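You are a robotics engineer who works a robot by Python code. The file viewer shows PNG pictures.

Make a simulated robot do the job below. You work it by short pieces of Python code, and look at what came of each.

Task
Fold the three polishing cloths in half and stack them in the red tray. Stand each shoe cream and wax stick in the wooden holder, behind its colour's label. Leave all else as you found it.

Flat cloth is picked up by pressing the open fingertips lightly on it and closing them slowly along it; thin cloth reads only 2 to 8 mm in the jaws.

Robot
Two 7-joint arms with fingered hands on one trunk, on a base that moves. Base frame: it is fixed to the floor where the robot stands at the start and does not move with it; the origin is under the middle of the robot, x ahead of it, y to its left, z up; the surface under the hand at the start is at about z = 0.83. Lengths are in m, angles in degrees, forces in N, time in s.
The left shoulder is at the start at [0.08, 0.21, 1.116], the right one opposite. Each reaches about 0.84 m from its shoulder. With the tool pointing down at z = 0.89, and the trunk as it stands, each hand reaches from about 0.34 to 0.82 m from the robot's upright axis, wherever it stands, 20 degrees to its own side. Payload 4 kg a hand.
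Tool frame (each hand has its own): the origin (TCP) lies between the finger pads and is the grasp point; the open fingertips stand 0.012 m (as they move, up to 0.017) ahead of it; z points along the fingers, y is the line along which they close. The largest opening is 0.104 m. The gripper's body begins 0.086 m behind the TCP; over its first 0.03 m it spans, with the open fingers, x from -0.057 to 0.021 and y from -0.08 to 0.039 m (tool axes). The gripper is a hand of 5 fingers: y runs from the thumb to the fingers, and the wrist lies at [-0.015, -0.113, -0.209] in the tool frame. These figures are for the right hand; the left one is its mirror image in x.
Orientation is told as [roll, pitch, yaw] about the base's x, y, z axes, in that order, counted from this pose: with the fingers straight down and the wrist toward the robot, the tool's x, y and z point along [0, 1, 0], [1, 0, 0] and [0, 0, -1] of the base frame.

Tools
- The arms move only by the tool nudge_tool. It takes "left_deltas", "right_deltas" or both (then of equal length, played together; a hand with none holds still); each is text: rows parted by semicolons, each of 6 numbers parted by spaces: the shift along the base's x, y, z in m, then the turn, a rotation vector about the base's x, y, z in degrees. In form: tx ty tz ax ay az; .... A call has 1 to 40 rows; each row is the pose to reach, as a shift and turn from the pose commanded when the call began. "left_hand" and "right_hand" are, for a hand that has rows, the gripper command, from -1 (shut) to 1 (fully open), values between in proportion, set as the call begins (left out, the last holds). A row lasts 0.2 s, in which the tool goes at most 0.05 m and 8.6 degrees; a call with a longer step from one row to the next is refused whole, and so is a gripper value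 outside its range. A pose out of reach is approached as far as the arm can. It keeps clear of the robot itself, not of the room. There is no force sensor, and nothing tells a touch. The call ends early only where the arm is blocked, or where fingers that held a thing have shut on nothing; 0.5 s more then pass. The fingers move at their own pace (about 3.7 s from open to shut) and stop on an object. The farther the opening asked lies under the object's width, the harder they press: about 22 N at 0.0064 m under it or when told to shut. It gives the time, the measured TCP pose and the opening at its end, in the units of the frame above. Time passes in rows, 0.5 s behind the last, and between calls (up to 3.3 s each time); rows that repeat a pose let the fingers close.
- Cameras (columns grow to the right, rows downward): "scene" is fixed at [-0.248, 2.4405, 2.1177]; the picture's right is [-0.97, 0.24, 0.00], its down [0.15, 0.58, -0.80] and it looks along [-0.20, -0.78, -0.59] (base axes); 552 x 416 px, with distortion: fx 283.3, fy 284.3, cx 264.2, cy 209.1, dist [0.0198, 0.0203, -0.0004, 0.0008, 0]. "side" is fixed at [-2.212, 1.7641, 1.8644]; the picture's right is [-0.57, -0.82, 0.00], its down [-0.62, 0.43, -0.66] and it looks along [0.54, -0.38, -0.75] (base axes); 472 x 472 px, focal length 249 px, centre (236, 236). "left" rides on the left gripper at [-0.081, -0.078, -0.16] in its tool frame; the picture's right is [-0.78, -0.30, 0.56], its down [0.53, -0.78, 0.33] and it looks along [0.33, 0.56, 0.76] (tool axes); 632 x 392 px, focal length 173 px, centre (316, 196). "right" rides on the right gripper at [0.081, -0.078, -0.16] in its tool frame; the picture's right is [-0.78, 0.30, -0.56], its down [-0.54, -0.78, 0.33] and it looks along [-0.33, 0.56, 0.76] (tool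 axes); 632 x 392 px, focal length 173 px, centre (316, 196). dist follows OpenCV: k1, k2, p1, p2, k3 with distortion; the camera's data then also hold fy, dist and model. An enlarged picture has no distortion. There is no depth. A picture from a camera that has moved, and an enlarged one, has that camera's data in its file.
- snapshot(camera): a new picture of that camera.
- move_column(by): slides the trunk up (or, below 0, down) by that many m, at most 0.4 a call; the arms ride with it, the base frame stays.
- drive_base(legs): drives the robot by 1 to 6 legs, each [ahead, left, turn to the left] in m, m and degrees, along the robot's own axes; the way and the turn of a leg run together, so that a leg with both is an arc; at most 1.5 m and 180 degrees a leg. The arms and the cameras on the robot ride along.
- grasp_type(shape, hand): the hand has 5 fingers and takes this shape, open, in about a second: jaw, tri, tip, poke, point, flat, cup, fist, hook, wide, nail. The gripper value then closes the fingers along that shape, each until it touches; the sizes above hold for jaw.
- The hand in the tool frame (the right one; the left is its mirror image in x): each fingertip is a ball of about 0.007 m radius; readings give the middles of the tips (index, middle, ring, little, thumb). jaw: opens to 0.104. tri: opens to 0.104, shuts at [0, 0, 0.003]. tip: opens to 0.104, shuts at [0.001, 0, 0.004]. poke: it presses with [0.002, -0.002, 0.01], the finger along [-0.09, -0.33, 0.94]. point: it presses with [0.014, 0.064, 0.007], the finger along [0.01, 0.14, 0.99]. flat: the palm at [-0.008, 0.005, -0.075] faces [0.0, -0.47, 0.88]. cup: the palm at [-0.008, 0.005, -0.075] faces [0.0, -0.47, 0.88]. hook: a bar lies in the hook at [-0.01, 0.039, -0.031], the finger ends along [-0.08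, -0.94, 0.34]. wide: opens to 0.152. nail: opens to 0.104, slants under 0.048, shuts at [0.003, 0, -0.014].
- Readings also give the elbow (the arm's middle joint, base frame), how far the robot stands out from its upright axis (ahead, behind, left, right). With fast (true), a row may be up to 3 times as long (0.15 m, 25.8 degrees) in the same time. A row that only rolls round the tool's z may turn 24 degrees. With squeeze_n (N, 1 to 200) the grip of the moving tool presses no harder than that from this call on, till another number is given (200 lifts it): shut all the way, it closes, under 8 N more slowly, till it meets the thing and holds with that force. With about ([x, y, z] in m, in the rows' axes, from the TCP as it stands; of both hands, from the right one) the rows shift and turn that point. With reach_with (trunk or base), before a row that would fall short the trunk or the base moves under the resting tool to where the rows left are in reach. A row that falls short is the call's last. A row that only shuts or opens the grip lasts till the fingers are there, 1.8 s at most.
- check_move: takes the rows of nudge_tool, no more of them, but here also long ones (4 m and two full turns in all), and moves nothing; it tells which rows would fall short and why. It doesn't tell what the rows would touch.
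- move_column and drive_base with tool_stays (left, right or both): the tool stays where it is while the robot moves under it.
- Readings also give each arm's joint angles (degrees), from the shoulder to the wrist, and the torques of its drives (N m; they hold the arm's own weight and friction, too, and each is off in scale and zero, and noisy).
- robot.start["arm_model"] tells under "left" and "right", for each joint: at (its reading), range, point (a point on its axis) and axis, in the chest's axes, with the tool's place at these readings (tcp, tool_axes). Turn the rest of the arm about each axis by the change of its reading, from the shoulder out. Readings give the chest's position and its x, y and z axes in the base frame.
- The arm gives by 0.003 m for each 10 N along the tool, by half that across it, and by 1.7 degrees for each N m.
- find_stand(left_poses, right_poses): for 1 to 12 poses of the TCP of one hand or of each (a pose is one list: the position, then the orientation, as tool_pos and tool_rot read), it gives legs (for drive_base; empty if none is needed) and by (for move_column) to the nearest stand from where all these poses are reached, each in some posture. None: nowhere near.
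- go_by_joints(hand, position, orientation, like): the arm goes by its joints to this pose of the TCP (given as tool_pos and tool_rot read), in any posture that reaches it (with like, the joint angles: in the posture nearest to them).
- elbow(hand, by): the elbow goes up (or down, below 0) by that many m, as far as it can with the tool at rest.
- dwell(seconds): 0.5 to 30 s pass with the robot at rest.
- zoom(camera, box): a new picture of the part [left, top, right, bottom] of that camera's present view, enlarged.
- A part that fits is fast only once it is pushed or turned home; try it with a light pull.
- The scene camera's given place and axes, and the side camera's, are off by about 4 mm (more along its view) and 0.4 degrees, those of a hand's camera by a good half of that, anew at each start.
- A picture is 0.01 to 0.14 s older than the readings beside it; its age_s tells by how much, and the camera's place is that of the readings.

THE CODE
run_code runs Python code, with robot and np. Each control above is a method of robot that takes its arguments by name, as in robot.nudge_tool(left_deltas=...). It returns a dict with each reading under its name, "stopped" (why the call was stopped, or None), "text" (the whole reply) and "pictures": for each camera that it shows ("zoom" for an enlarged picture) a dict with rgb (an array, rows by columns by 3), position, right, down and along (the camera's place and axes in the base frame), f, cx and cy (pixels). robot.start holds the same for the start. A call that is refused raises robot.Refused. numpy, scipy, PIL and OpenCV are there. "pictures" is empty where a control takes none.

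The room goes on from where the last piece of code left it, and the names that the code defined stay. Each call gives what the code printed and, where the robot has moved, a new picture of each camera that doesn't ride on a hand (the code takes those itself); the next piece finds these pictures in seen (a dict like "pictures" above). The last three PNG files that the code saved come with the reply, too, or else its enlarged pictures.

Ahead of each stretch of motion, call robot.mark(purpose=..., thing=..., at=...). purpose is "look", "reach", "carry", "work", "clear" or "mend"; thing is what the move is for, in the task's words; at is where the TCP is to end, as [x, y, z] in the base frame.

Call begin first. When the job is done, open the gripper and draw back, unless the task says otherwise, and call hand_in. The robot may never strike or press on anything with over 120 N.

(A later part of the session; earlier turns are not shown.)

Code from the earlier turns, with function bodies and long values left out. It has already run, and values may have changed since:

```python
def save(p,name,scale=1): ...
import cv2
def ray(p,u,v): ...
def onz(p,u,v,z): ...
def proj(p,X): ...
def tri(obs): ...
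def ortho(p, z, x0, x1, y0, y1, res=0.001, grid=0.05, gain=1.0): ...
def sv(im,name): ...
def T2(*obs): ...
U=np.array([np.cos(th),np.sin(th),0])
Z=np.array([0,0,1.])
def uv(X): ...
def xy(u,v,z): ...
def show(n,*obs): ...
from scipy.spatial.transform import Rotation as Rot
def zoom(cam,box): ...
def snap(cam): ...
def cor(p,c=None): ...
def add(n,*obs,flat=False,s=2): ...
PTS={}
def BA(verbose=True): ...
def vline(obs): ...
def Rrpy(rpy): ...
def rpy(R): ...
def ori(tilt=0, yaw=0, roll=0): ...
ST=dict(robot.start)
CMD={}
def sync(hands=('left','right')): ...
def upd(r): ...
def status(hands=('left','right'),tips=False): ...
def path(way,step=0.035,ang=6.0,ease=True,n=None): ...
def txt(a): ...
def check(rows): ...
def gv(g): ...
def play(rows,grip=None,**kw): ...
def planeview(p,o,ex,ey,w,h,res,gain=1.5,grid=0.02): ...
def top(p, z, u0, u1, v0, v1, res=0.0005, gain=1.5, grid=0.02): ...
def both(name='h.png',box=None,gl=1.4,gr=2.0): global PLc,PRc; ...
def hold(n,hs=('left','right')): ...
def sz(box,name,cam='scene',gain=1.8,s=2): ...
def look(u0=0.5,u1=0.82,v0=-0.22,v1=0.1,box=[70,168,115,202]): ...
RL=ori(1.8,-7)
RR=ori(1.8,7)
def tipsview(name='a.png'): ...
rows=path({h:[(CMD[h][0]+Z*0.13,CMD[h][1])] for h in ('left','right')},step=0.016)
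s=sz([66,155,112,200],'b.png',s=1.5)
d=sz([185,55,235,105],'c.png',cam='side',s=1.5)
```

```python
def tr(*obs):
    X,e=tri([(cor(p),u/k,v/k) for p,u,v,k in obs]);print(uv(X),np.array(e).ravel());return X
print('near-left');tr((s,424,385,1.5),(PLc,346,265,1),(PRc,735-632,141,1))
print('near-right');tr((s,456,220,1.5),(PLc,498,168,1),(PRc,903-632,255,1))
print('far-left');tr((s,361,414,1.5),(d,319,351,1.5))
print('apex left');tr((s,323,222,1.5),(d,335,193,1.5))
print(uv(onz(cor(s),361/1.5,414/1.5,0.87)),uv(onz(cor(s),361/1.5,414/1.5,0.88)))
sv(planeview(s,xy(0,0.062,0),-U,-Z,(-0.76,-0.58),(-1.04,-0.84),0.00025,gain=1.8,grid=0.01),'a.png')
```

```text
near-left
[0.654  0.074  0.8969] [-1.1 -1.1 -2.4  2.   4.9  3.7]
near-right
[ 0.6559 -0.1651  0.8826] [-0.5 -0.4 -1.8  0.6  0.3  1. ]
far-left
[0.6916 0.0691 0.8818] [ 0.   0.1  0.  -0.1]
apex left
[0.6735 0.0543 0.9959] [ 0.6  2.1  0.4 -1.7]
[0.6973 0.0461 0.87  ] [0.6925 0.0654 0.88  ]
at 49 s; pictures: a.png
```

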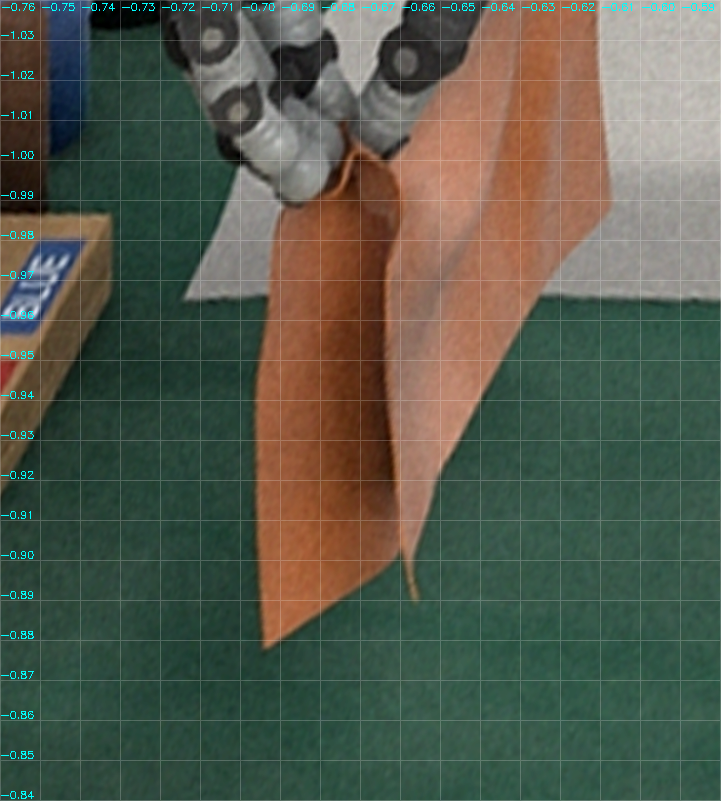

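```python
def base():
    x,y,hd=ST['robot x, y, heading'];return np.array([x,y,0.]),Rot.from_euler('z',hd,degrees=True).as_matrix(),hd
def drive_to(u,v,hd=8.0,**kw):
    b,Rb,h0=base();d=Rb.T@(xy(u,v,0)-b)
    # a leg runs way and turn together as an arc: give the way in the mean heading's axes
    a=np.radians(hd-h0)
    if abs(a)>1e-4: d=Rot.from_euler('z',-a/2).as_matrix()@d*(a/2)/np.sin(a/2)
    r=upd(robot.drive_base(legs=[[float(d[0]),float(d[1]),float(hd-h0)]],**kw));sync()
    if r['stopped']: print('!!',r['text'])
    return r
def column(by,**kw):
    r=upd(robot.move_column(by=float(by),**kw));sync()
    if r['stopped']: print('!!',r['text'])
    return r
def carrypose(ahead,z,half,tilt=20,yaw=7):
    b,Rb,hd=base()
    return {h:(b+Rb@np.array([ahead,sg*half,z]),ori(tilt,-sg*yaw+hd-8)) for h,sg in (('left',1),('right',-1))}
robot.mark(purpose='carry',thing='folded orange polishing cloth to the red tray',at=list(map(float,xy(0.885,0.41,1.182))))
cp=carrypose(0.545,0.985,0.0975)
rows=path({h:[cp[h]] for h in cp},step=0.02,ang=3)
play(rows);status()
column(0.285);status()
drive_to(0.12,0.313);status()
both('a.png')
s=sz([10,125,110,205],'b.png',s=1.5)
d=sz([155,30,225,90],'c.png',cam='side',s=1.5)
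```

```text
t 51.1 stopped None base [0.0019, 0.0001, 0.2] uv [ 0.0019 -0.0002] chest z 1.1156 out [0.59, 0.27, 0.34, 0.28]
  left uvz [0.5549 0.0223 0.9843] cmd [0.5551 0.0225 0.985 ] rot [0.0, -20.0, -6.8] gap 0.0072 elbow [0.3083 0.2323 0.894 ] q [14.8, 45.5, -35.9, 112.7, 9.0, -94.3, 24.3]
  right uvz [ 0.5282 -0.1714  0.9849] cmd [ 0.5286 -0.1707  0.985 ] rot [0.0, -20.3, 7.1] gap 0.0 elbow [ 0.2237 -0.2193  0.87  ] q [-8.7, 39.1, -7.4, 112.7, -3.7, -94.7, 7.6]
t 54.9 stopped None base [0.0019, 0.0001, 0.2] uv [ 0.0019 -0.0002] chest z 1.4014 out [0.59, 0.27, 0.34, 0.28]
  left uvz [0.5549 0.0225 1.2695] cmd [0.5549 0.0225 1.2695] rot [0.0, -20.0, -6.8] gap 0.0072 elbow [0.3073 0.2325 1.1789] q [14.9, 45.3, -36.0, 112.8, 9.0, -94.2, 24.3]
  right uvz [ 0.5277 -0.1714  1.2698] cmd [ 0.5277 -0.1714  1.2698] rot [-0.1, -20.3, 7.1] gap 0.0 elbow [ 0.2227 -0.2191  1.156 ] q [-8.7, 38.9, -7.4, 112.8, -3.7, -94.6, 7.5]
t 57.3 stopped None base [0.0742, 0.3308, 8.1] uv [0.1195 0.3173] chest z 1.4009 out [0.58, 0.27, 0.34, 0.29]
  left uvz [0.6656 0.4079 1.27  ] cmd [0.6656 0.4079 1.27  ] rot [0.2, -20.0, 0.8] gap 0.0072 elbow [0.3934 0.586  1.179 ] q [14.8, 45.4, -36.0, 112.9, 8.9, -94.5, 24.3]
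  right uvz [0.6657 0.2124 1.2703] cmd [0.6657 0.2124 1.2703] rot [0.1, -20.3, 14.8] gap 0.0 elbow [0.3714 0.1276 1.156 ] q [-8.7, 39.1, -7.4, 112.8, -3.7, -94.8, 7.5]
at 58 s; pictures: scene, side, a.png, b.png, c.png
```

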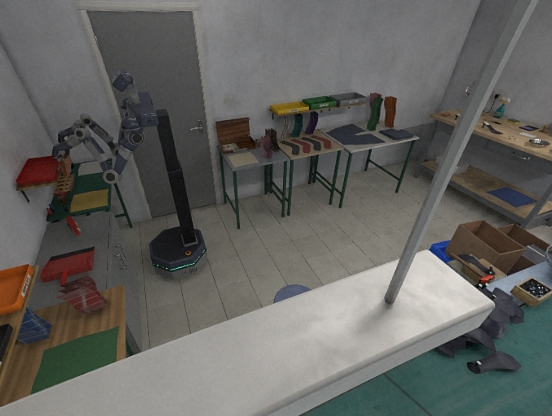

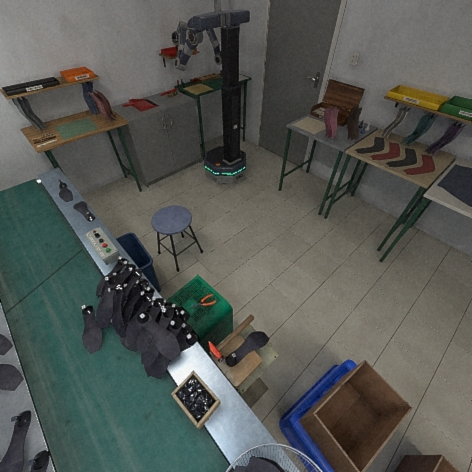

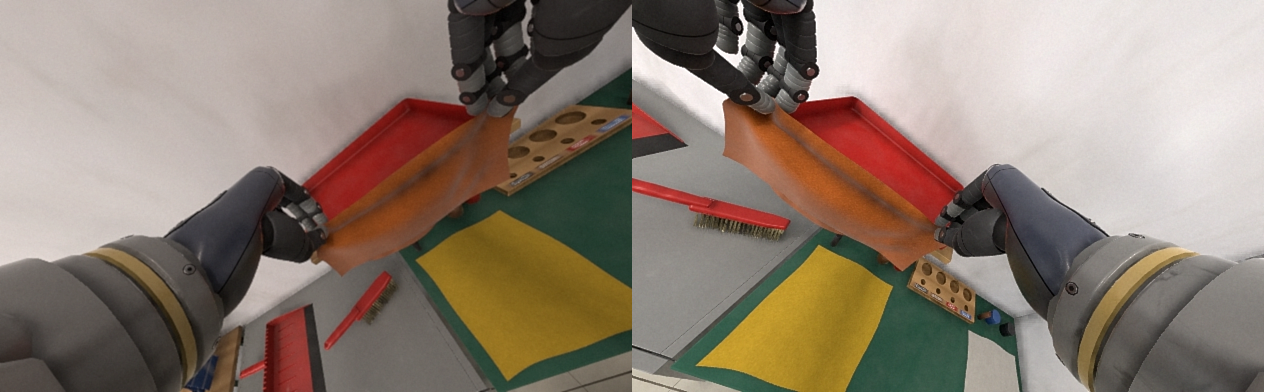

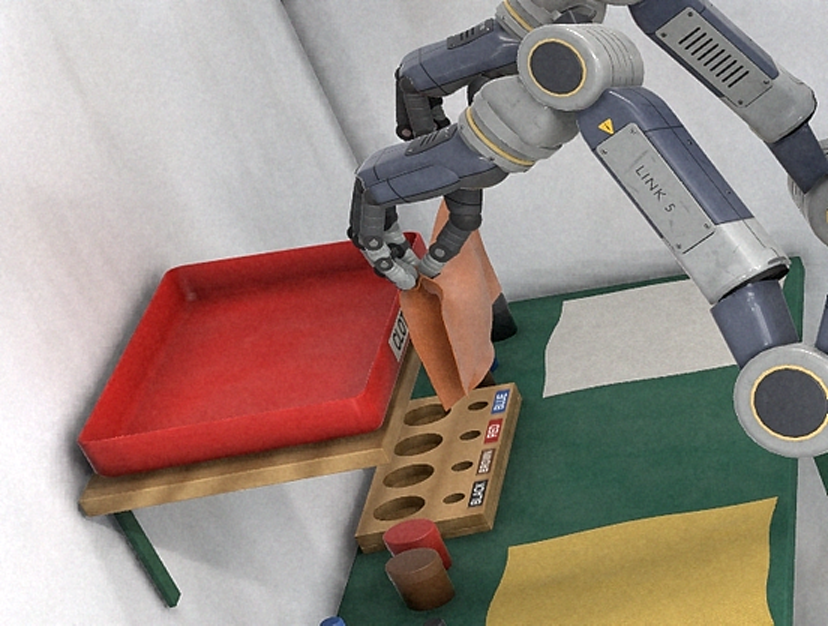

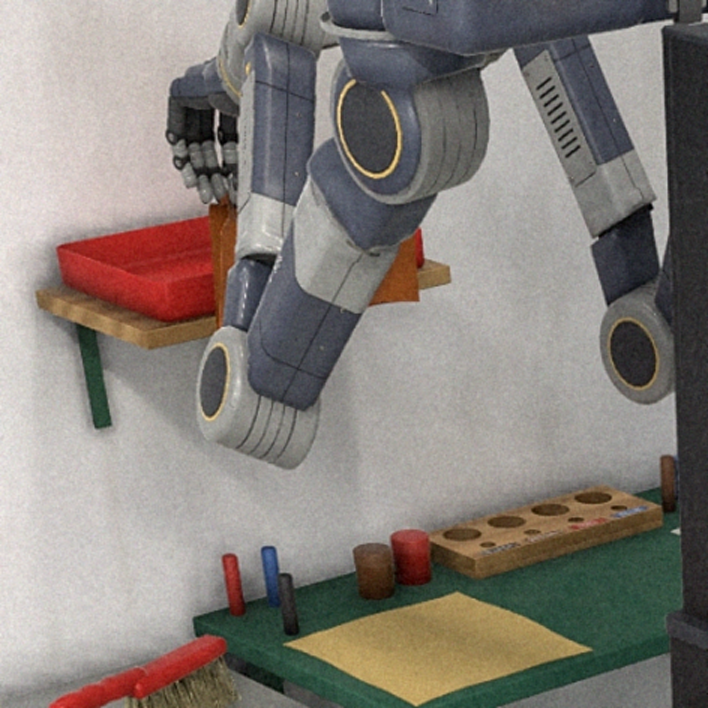

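```python
def overlay(p,names=None,gain=1.2,s=2,extra=()):
    im=cv2.resize(np.clip(p['rgb']*gain,0,255).astype(np.uint8),None,fx=s,fy=s,interpolation=cv2.INTER_CUBIC);q=cor(p)
    for X in [PTS[n] for n in (names if names is not None else PTS)]+list(extra):
        if (X-q['position'])@q['along']>0.02:
            a=proj(q,X)*s
            if abs(a).max()<5000: cv2.circle(im,(int(a[0]),int(a[1])),2,(0,255,255),-1)
    return im
sv(overlay(PLc),'a.png');sv(overlay(PRc),'b.png')
VT=0.3125
def laypath(dz=0.0,half=0.0975,uend=0.885,vt=VT):
    way={}
    for h,sg in (('left',1),('right',-1)):
        R_=ori(20,-sg*7)
        way[h]=[(xy(u,vt+sg*half,z),R_) for u,z in ((0.74,1.255),(0.81,1.24),(uend-0.025,1.21+dz),(uend,1.183+dz))]
    return way
rows=path(laypath(),step=[0.02,0.015,0.012,0.01]);check(rows);print(len(rows['left']))
```

```text
every row is in reach
left fingertips at the last pose, as now bent (base frame): [[0.828, 0.527, 1.182], [0.828, 0.543, 1.182], [0.824, 0.559, 1.183], [0.821, 0.575, 1.197], [0.816, 0.532, 1.181]]
right fingertips at the last pose, as now bent (base frame): [[0.851, 0.347, 1.18], [0.853, 0.33, 1.18], [0.854, 0.313, 1.182], [0.856, 0.298, 1.195], [0.841, 0.338, 1.176]]
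19
at 59 s; pictures: scene, side, a.png, b.png
```

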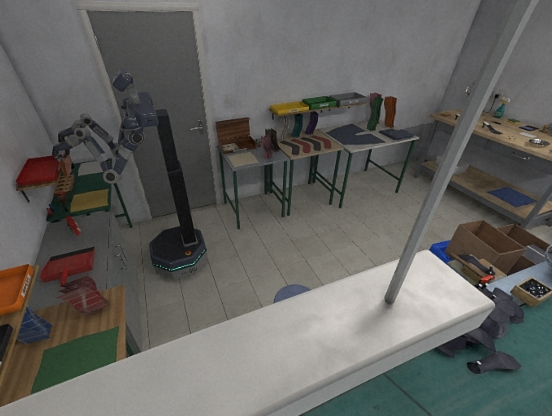

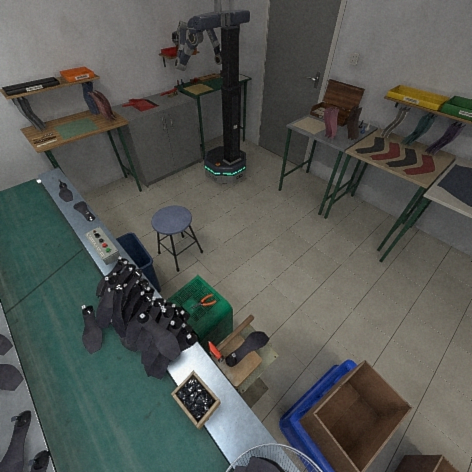

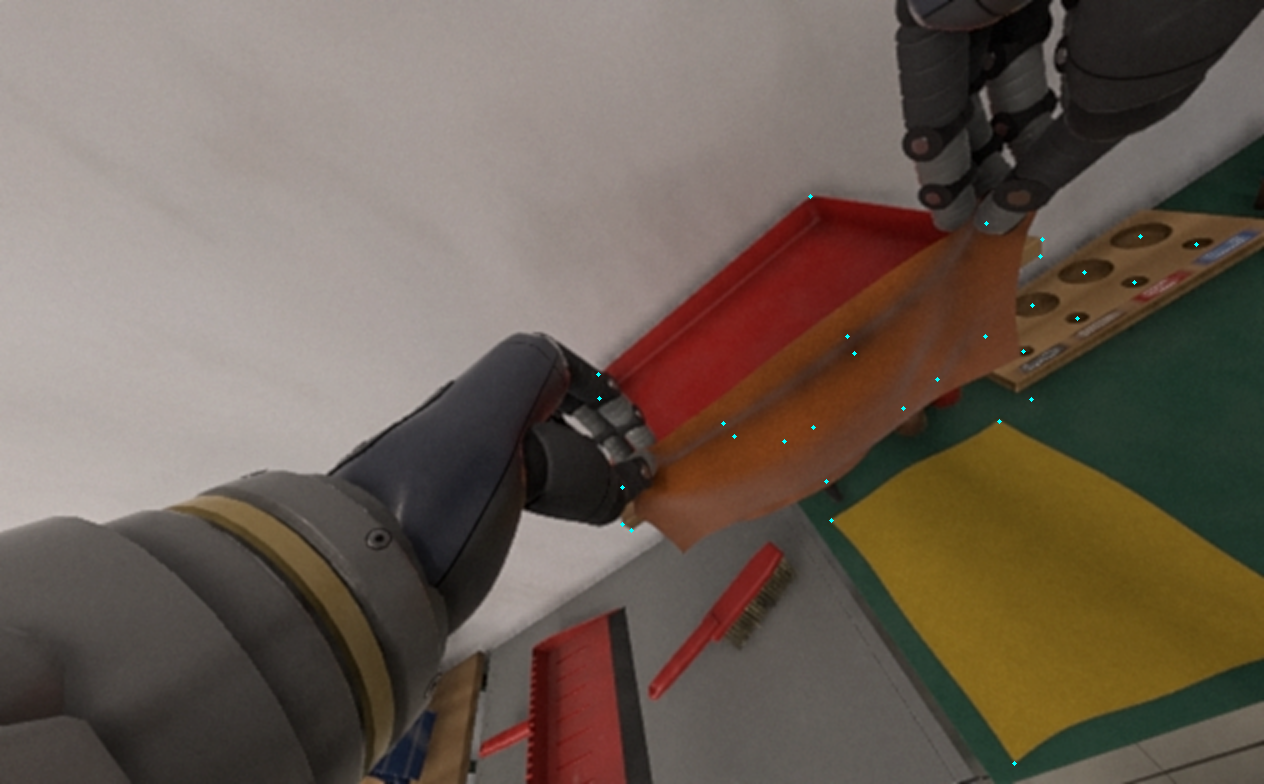

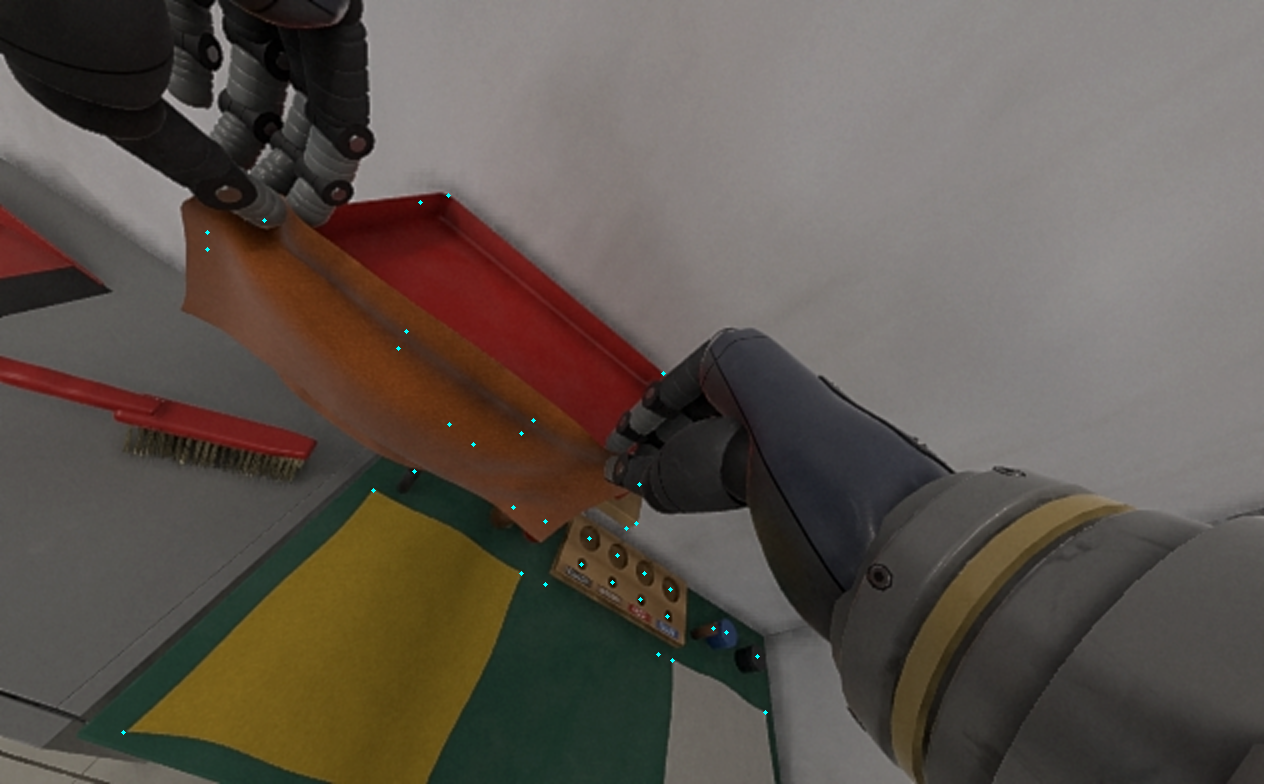

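```python
play(rows);status(tips=True)
if ST['stopped']: sync()
def traylook():
    both('a.png',gl=1.3,gr=1.5)
    sv(np.hstack([top(PLc,1.163,0.70,0.95,0.135,0.49,res=0.00056,gain=1.3),top(PRc,1.163,0.70,0.95,0.135,0.49,res=0.00056,gain=1.6)]),'c.png')
    return sz([10,148,72,195],'b.png',s=2,gain=1.5)
s=traylook()
```

```text
t 63.8 stopped None base [0.0742, 0.3311, 8.1] uv [0.1196 0.3176] chest z 1.4004 out [0.8, 0.27, 0.32, 0.28]
  left uvz [0.886  0.4136 1.1822] cmd [0.885 0.41  1.183] rot [0.0, -20.0, 1.1] gap 0.0063 elbow [0.4484 0.561  1.234 ] q [6.1, 59.6, -32.2, 54.8, 13.6, -52.4, 17.3]
    tips [[-0.0061, 0.0087, 0.0029], [0.011, 0.0075, 0.0029], [0.0267, 0.0058, 0.0009], [0.0428, 0.0069, -0.0133], [-0.0014, -0.0041, 0.0018]]
    tip low z [1.1755 1.175  1.1763 1.1901 1.1721] tq [0.46, 13.45, 1.62, 4.21, -0.32, 0.7, 0.01]
  right uvz [0.8864 0.2189 1.1828] cmd [0.885 0.215 1.183] rot [-0.1, -20.0, 15.0] gap 0.0 elbow [0.4373 0.1294 1.219 ] q [-6.7, 56.6, -5.0, 54.0, 0.4, -53.4, 4.4]
    tips [[0.0063, 0.0055, 0.0045], [-0.011, 0.0013, 0.0048], [-0.0281, -0.0007, 0.0009], [-0.0426, 0.0023, -0.0115], [0.0, -0.0071, 0.0044]]
    tip low z [1.1734 1.1718 1.1748 1.1875 1.1692] tq [-0.67, 15.71, 0.17, 4.95, -0.24, 1.05, 0.0]
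at 64 s; pictures: scene, side, a.png, c.png, b.png
```

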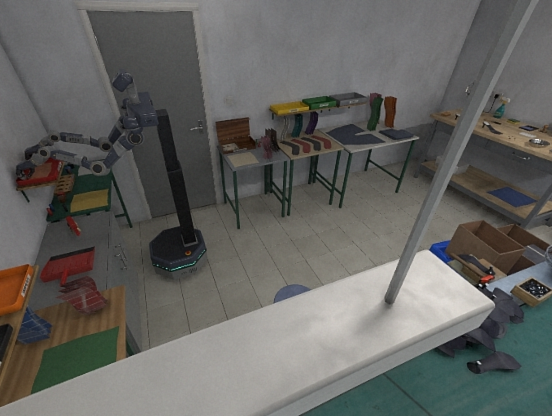

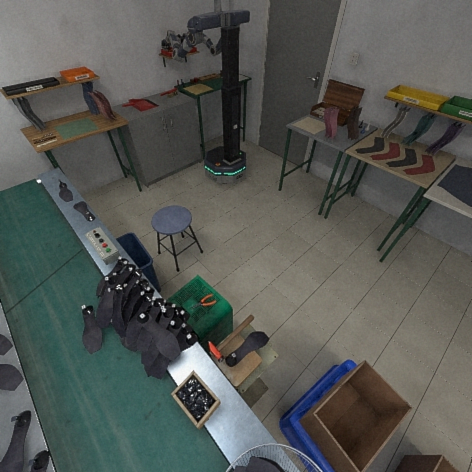

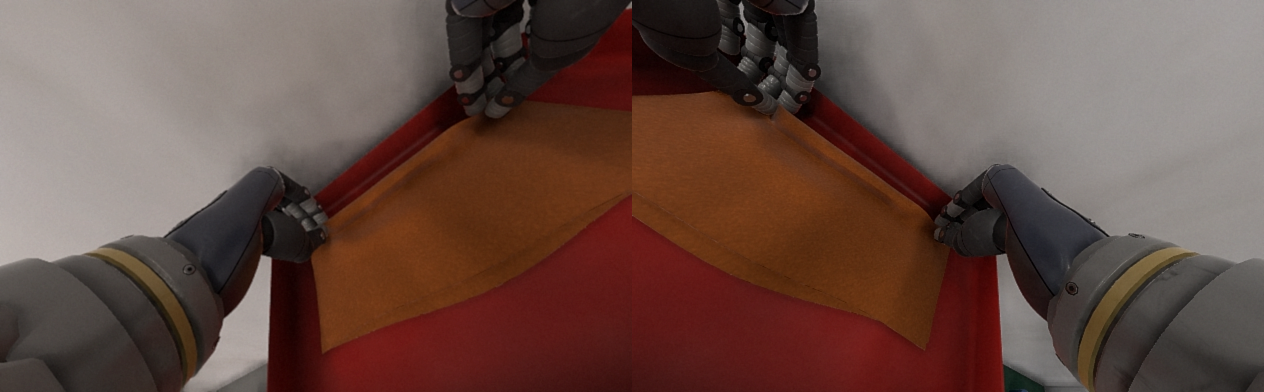

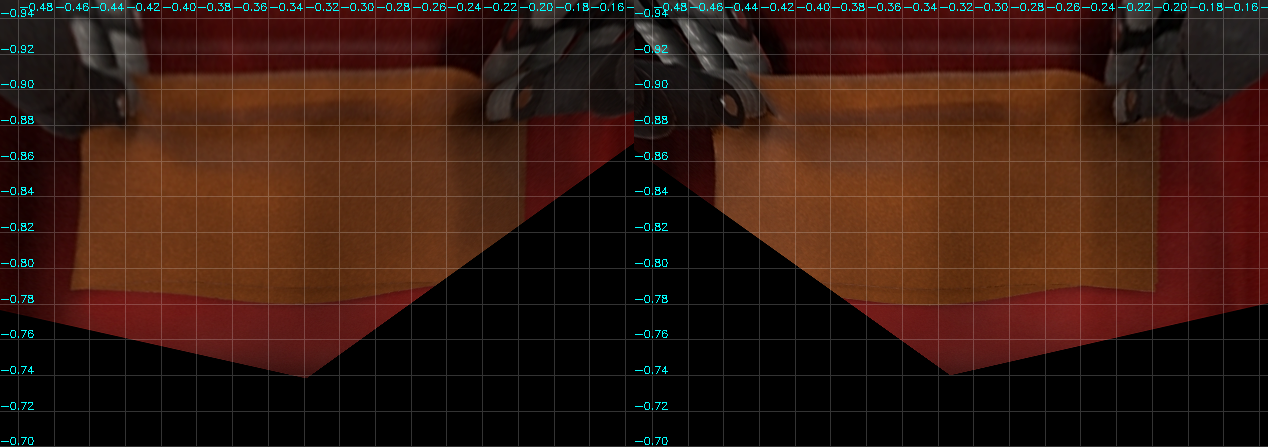

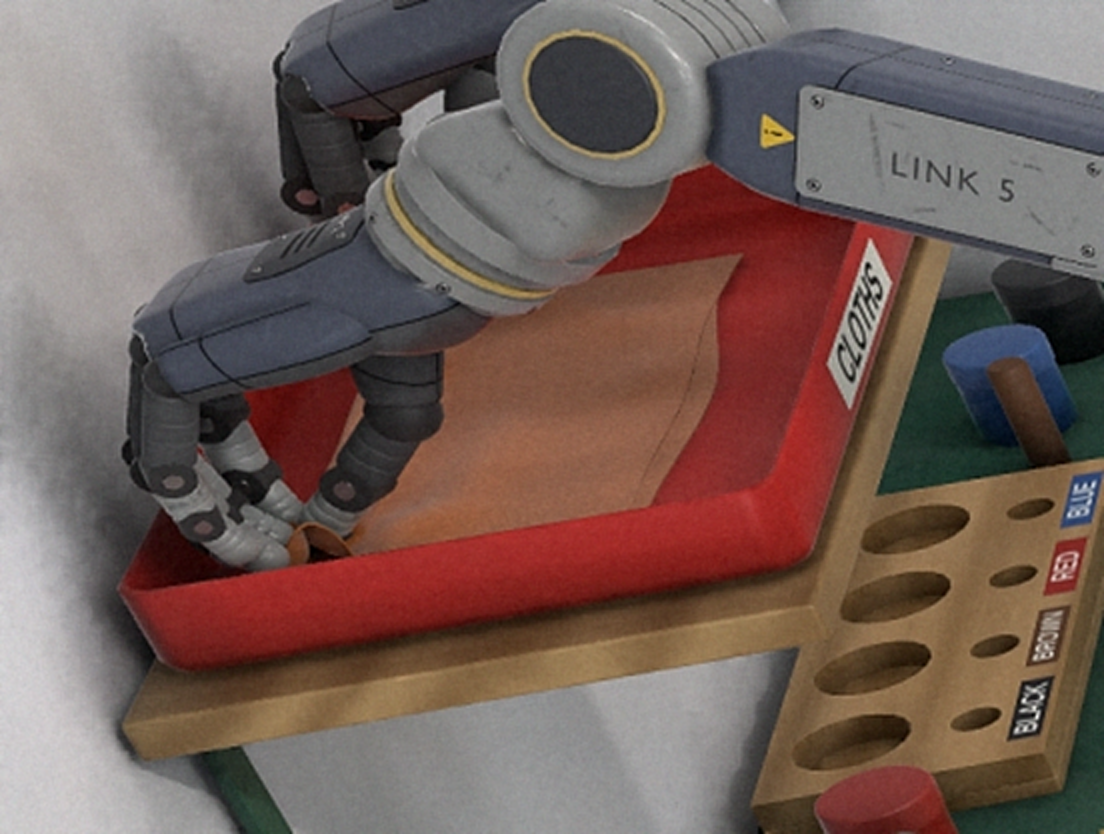

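```python
robot.mark(purpose='clear',thing='orange polishing cloth',at=list(map(float,xy(0.82,0.41,1.27))))
def release_rows():
    st=[(-0.001,0.0005),(-0.002,0.001),(-0.004,0.003),(-0.006,0.008),(-0.009,0.018),(-0.016,0.035),(-0.03,0.058),(-0.048,0.076),(-0.06,0.084),(-0.065,0.087)]
    return {h:np.array([np.r_[U*a+Z*b,0,0,0] for a,b in st]) for h in ('left','right')}
play(release_rows(),{'left':0.039,'right':0.039});status()
if ST['stopped']: sync()
s=traylook()
```

```text
t 66.2 stopped None base [0.0741, 0.3311, 8.1] uv [0.1195 0.3176] chest z 1.4008 out [0.75, 0.27, 0.33, 0.28]
  left uvz [0.8208 0.4133 1.2689] cmd [0.82 0.41 1.27] rot [0.0, -20.0, 1.0] gap 0.0375 elbow [0.4476 0.5763 1.237 ] q [9.7, 60.1, -32.0, 76.3, 14.4, -72.8, 19.5]
  right uvz [0.8212 0.2184 1.2696] cmd [0.82  0.215 1.27 ] rot [-0.1, -20.1, 15.0] gap 0.0396 elbow [0.4344 0.1308 1.216 ] q [-7.1, 55.9, -5.1, 75.7, -0.1, -74.3, 5.0]
at 66 s; pictures: scene, side, a.png, c.png, b.png
```

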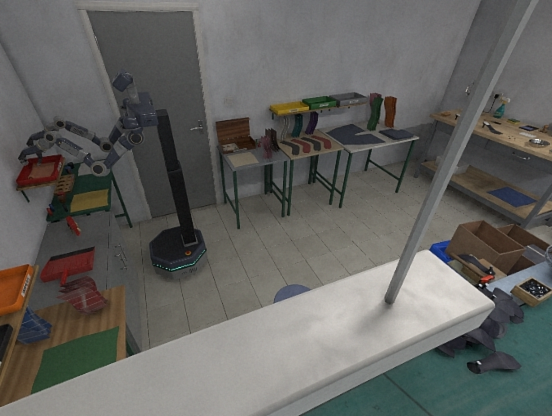

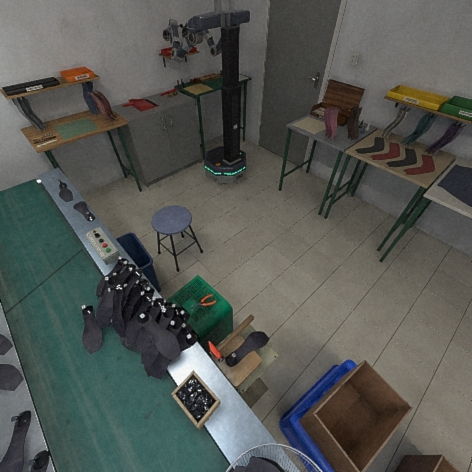

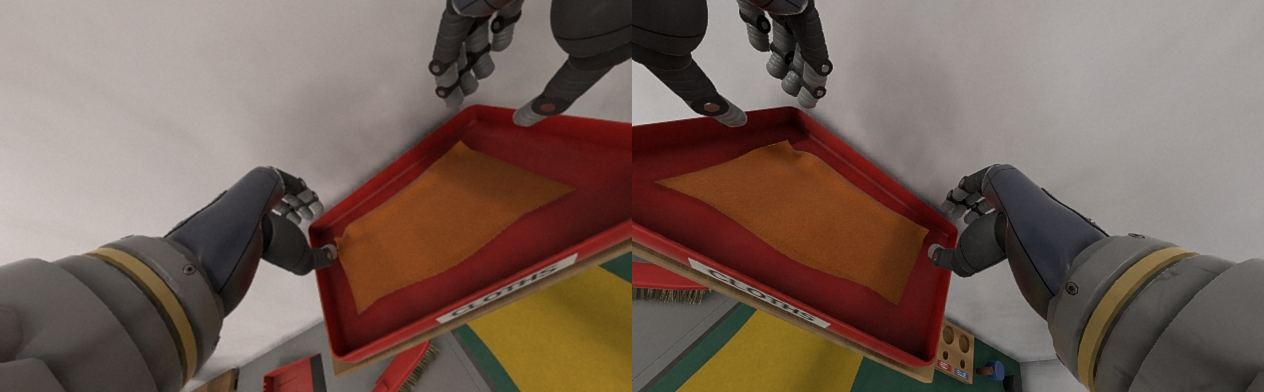

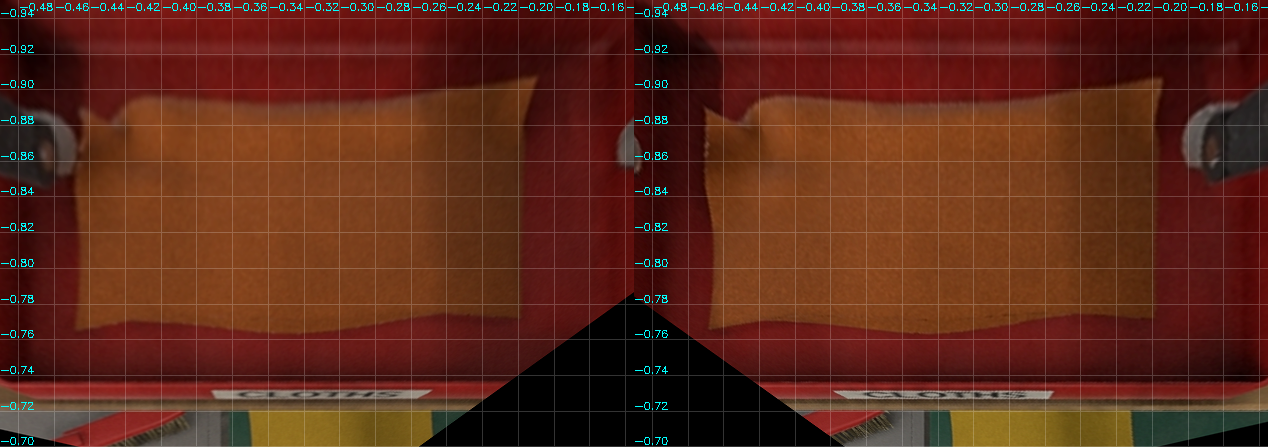

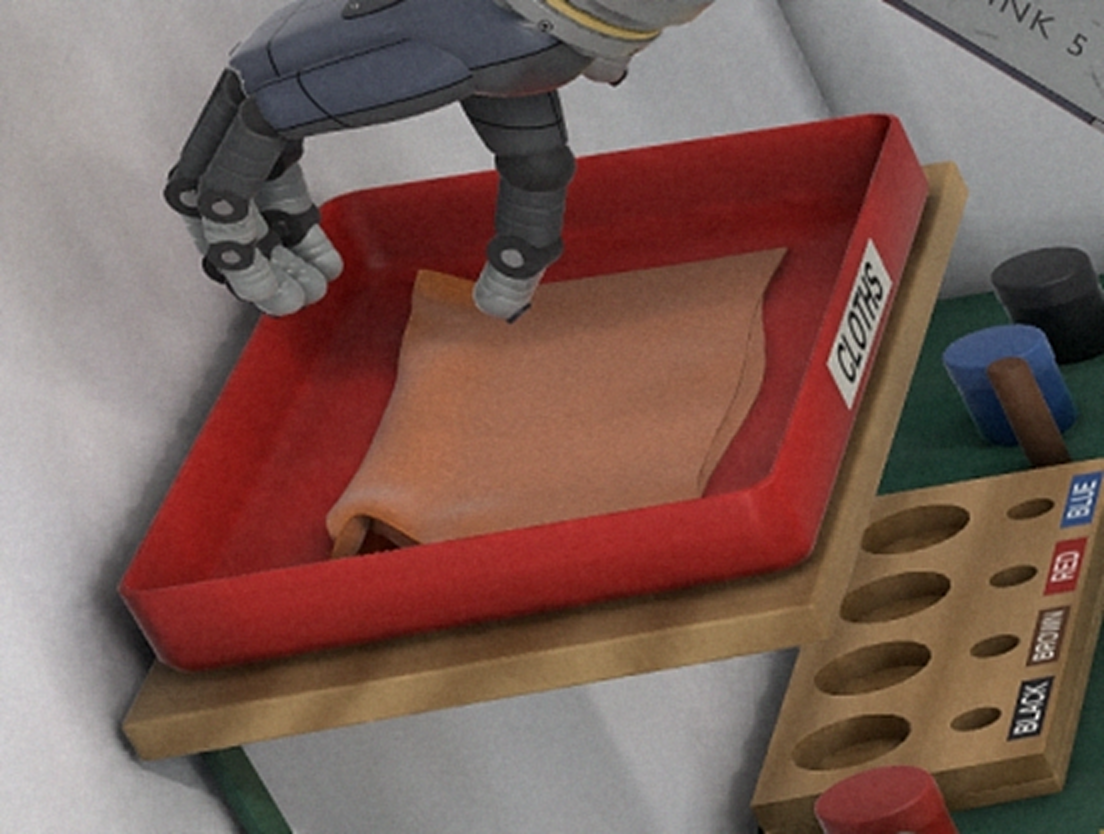

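```python
robot.mark(purpose='reach',thing='yellow polishing cloth',at=list(map(float,xy(0.668,0.33,0.843))))
sync()
way={}
for h,sg in (('left',1),('right',-1)):
    way[h]=[(xy(0.70,0.305+sg*0.0975,1.265),ori(20,-sg*7)),(xy(0.635,0.28+sg*0.0975,1.19),ori(17,-sg*7)),(xy(0.635,0.245+sg*0.0975,1.0),ori(8,-sg*7)),(xy(0.665,0.232+sg*0.0975,0.875),ori(1.8,-sg*7))]
rows=path(way,step=0.04);check(rows)
play(rows);status(tips=True)
if ST['stopped']: sync()
def look(v0,box,u0=0.5,u1=0.82):
    both('a.png',gl=1.3,gr=1.6)
    sv(np.hstack([top(PLc,0.831,u0,u1,v0,v0+0.32,gain=1.3),top(PRc,0.831,u0,u1,v0,v0+0.32,gain=1.6)]),'c.png')
    return sz(box,'b.png',s=1.5,gain=1.5)
YB=[66,182,116,220]
s=look(0.07,YB)
```

```text
every row is in reach
left fingertips at the last pose, as now bent (base frame): [[0.64, 0.413, 0.872], [0.639, 0.43, 0.872], [0.639, 0.446, 0.876], [0.641, 0.461, 0.888], [0.585, 0.418, 0.871]]
right fingertips at the last pose, as now bent (base frame): [[0.663, 0.238, 0.872], [0.668, 0.222, 0.872], [0.673, 0.206, 0.876], [0.678, 0.192, 0.888], [0.612, 0.218, 0.871]]
t 69.8 stopped None base [0.0741, 0.3311, 8.1] uv [0.1195 0.3176] chest z 1.4007 out [0.61, 0.27, 0.31, 0.28]
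  left uvz [0.665  0.3285 0.8749] cmd [0.665  0.3295 0.875 ] rot [-0.1, -1.8, 1.0] gap 0.0375 elbow [0.3164 0.5483 1.124 ] q [4.7, 25.3, -49.8, 60.6, -7.0, -46.8, 44.2]
    tips [[-0.0053, 0.0274, 0.0043], [0.012, 0.0262, 0.0039], [0.027, 0.0271, 0.0003], [0.0418, 0.0285, -0.0123], [-0.0007, -0.0279, 0.0027]]
    tip low z [0.8645 0.8648 0.8684 0.881  0.8643] tq [0.62, 8.25, 1.38, 5.05, -0.47, 0.47, 0.01]
  right uvz [0.6643 0.1336 0.8752] cmd [0.665  0.1345 0.875 ] rot [0.1, -1.7, 15.2] gap 0.0396 elbow [0.2446 0.102  1.104 ] q [1.4, 12.6, -2.0, 69.5, 6.9, -43.6, -10.1]
    tips [[0.0065, 0.026, 0.0047], [-0.0106, 0.0273, 0.0042], [-0.0279, 0.0276, 0.0007], [-0.044, 0.029, -0.0123], [-0.0007, -0.0275, 0.003]]
    tip low z [0.8643 0.8648 0.8683 0.8813 0.8644] tq [-1.14, 8.07, -0.4, 5.48, 0.01, 1.08, 0.07]
at 70 s; pictures: scene, side, a.png, c.png, b.png
```

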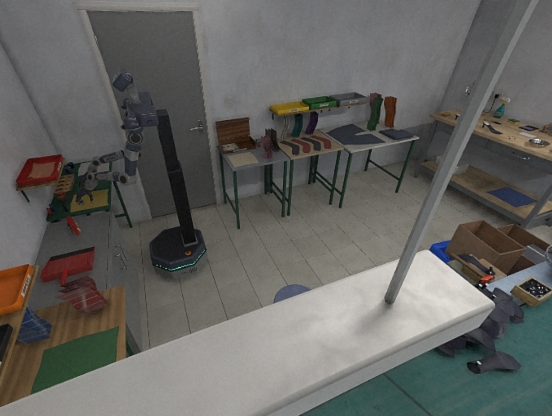

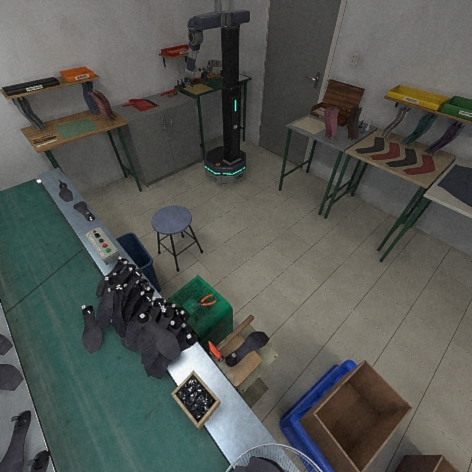

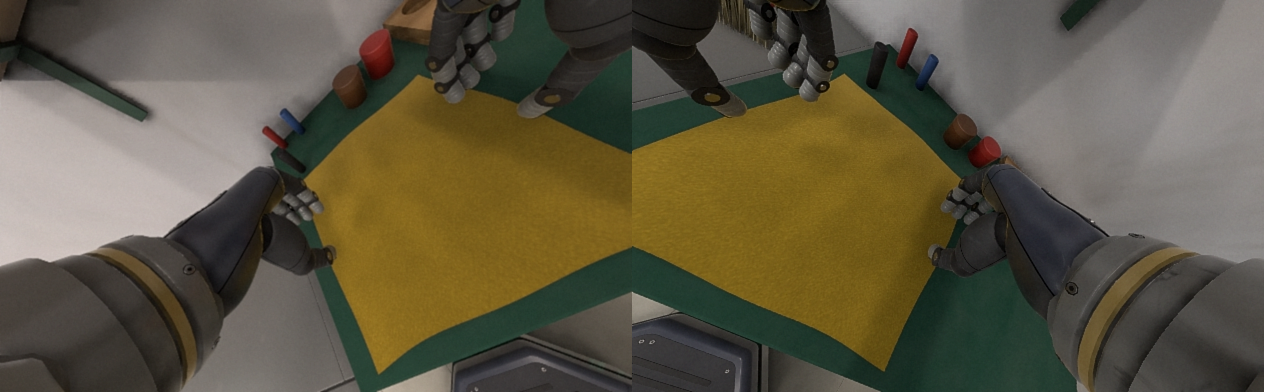

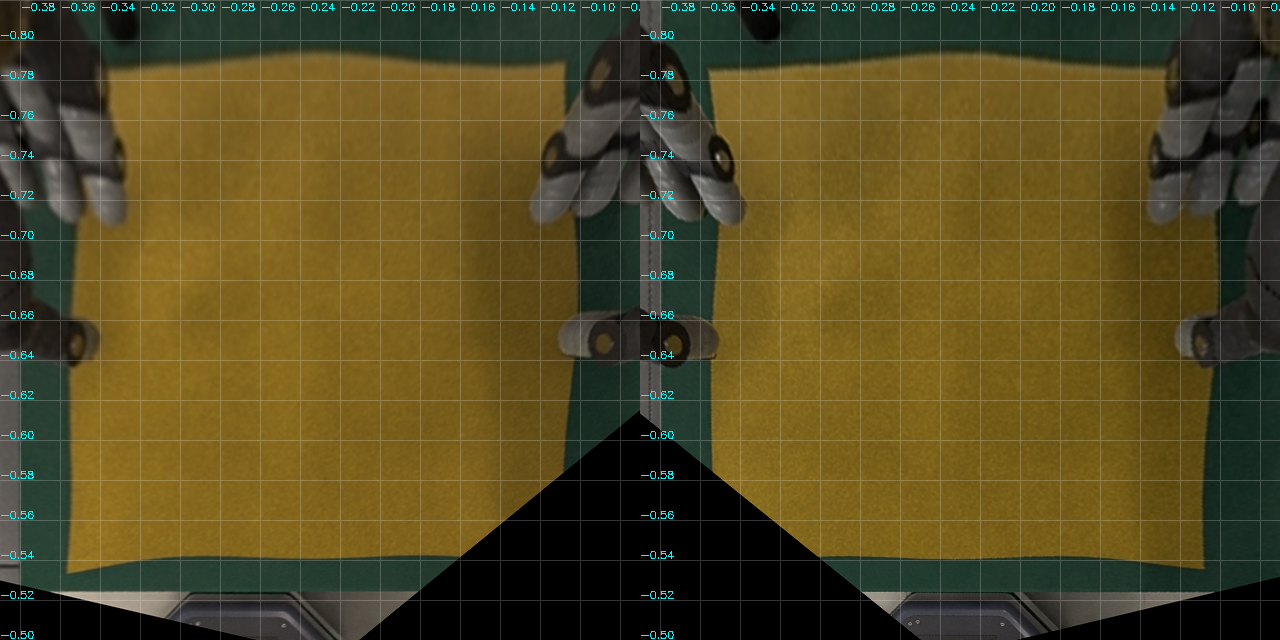

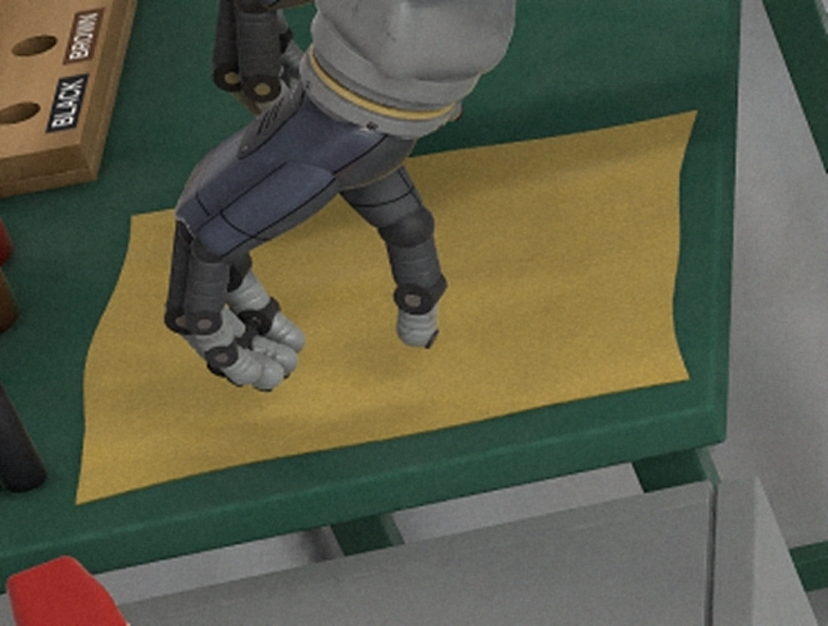

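```python
YL=zoom('left',[240,15,440,185]);YR=zoom('right',[210,15,410,185]);YL0,YR0=PLc,PRc
robot.mark(purpose='work',thing='yellow polishing cloth: pinch its middle line to fold it',at=list(map(float,xy(0.682,0.326,0.842))))
rows=path({'left':[(xy(0.6695,0.326,0.856),RL),(xy(0.670,0.326,0.8418),RL)],'right':[(xy(0.6705,0.131,0.856),RR),(xy(0.671,0.131,0.8412),RR)]},step=[0.012,0.006])
play(rows);status(tips=True)
rows={h:np.array([np.r_[U*0.003*k,0,0,0] for k in (1,2,3,4)]) for h in ('left','right')}
play(rows,{'left':0.018,'right':0.018});status(tips=True)
if ST['stopped']: sync()
s=look(0.07,YB);tipsview('t.png')
```

```text
t 71.4 stopped None base [0.0741, 0.3311, 8.1] uv [0.1195 0.3176] chest z 1.4008 out [0.62, 0.27, 0.3, 0.28]
  left uvz [0.6697 0.3251 0.8435] cmd [0.67   0.326  0.8418] rot [-0.2, -1.8, 1.0] gap 0.0378 elbow [0.3263 0.5398 1.128 ] q [0.6, 27.3, -49.0, 51.3, -8.3, -40.6, 48.7]
    tips [[-0.0053, 0.0274, 0.0043], [0.012, 0.0262, 0.0039], [0.027, 0.0271, 0.0003], [0.0418, 0.0285, -0.0123], [-0.0007, -0.0279, 0.0027]]
    tip low z [0.8331 0.8334 0.837  0.8495 0.8329] tq [-0.02, 8.49, 1.38, 3.49, -0.29, 0.27, -0.06]
  right uvz [0.6706 0.1306 0.8427] cmd [0.671  0.131  0.8412] rot [0.1, -1.7, 15.2] gap 0.0396 elbow [0.2566 0.1013 1.106 ] q [1.8, 14.8, -1.9, 60.5, 8.4, -37.0, -12.1]
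    tips [[0.0065, 0.026, 0.0047], [-0.0106, 0.0273, 0.0042], [-0.0279, 0.0276, 0.0007], [-0.044, 0.029, -0.0123], [-0.0007, -0.0275, 0.003]]
    tip low z [0.8318 0.8323 0.8358 0.8488 0.8319] tq [-0.96, 7.81, 0.11, 4.37, -0.07, 0.77, -0.03]
t 73.4 stopped None base [0.0742, 0.3311, 8.1] uv [0.1196 0.3176] chest z 1.4007 out [0.62, 0.27, 0.3, 0.28]
  left uvz [0.6809 0.3253 0.8424] cmd [0.682  0.326  0.8418] rot [-0.1, -1.9, 1.0] gap 0.0123 elbow [0.3371 0.5373 1.133 ] q [-0.9, 29.5, -48.5, 48.0, -6.9, -39.2, 48.8]
    tips [[-0.0061, 0.0108, 0.0037], [0.0115, 0.0114, 0.0027], [0.0266, 0.0072, 0.0001], [0.0429, 0.0092, -0.011], [-0.0001, -0.0127, 0.0016]]
    tip low z [0.8321 0.8331 0.8355 0.8466 0.8334] tq [0.06, 9.76, 1.48, 4.25, -0.4, 0.38, 0.05]
  right uvz [0.6812 0.1308 0.8429] cmd [0.683  0.131  0.8412] rot [0.1, -1.5, 15.2] gap 0.021 elbow [0.2688 0.1016 1.108 ] q [1.7, 17.2, -2.0, 57.8, 8.5, -36.9, -12.0]
    tips [[0.0057, 0.0153, 0.004], [-0.0113, 0.0163, 0.0042], [-0.0284, 0.0147, 0.0008], [-0.0433, 0.0173, -0.0122], [-0.0001, -0.0232, 0.0019]]
    tip low z [0.8323 0.8321 0.8354 0.8485 0.8334] tq [-1.02, 7.63, -0.03, 4.39, -0.08, 1.33, 0.07]
at 74 s; pictures: scene, side, c.png, b.png, t.png
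```

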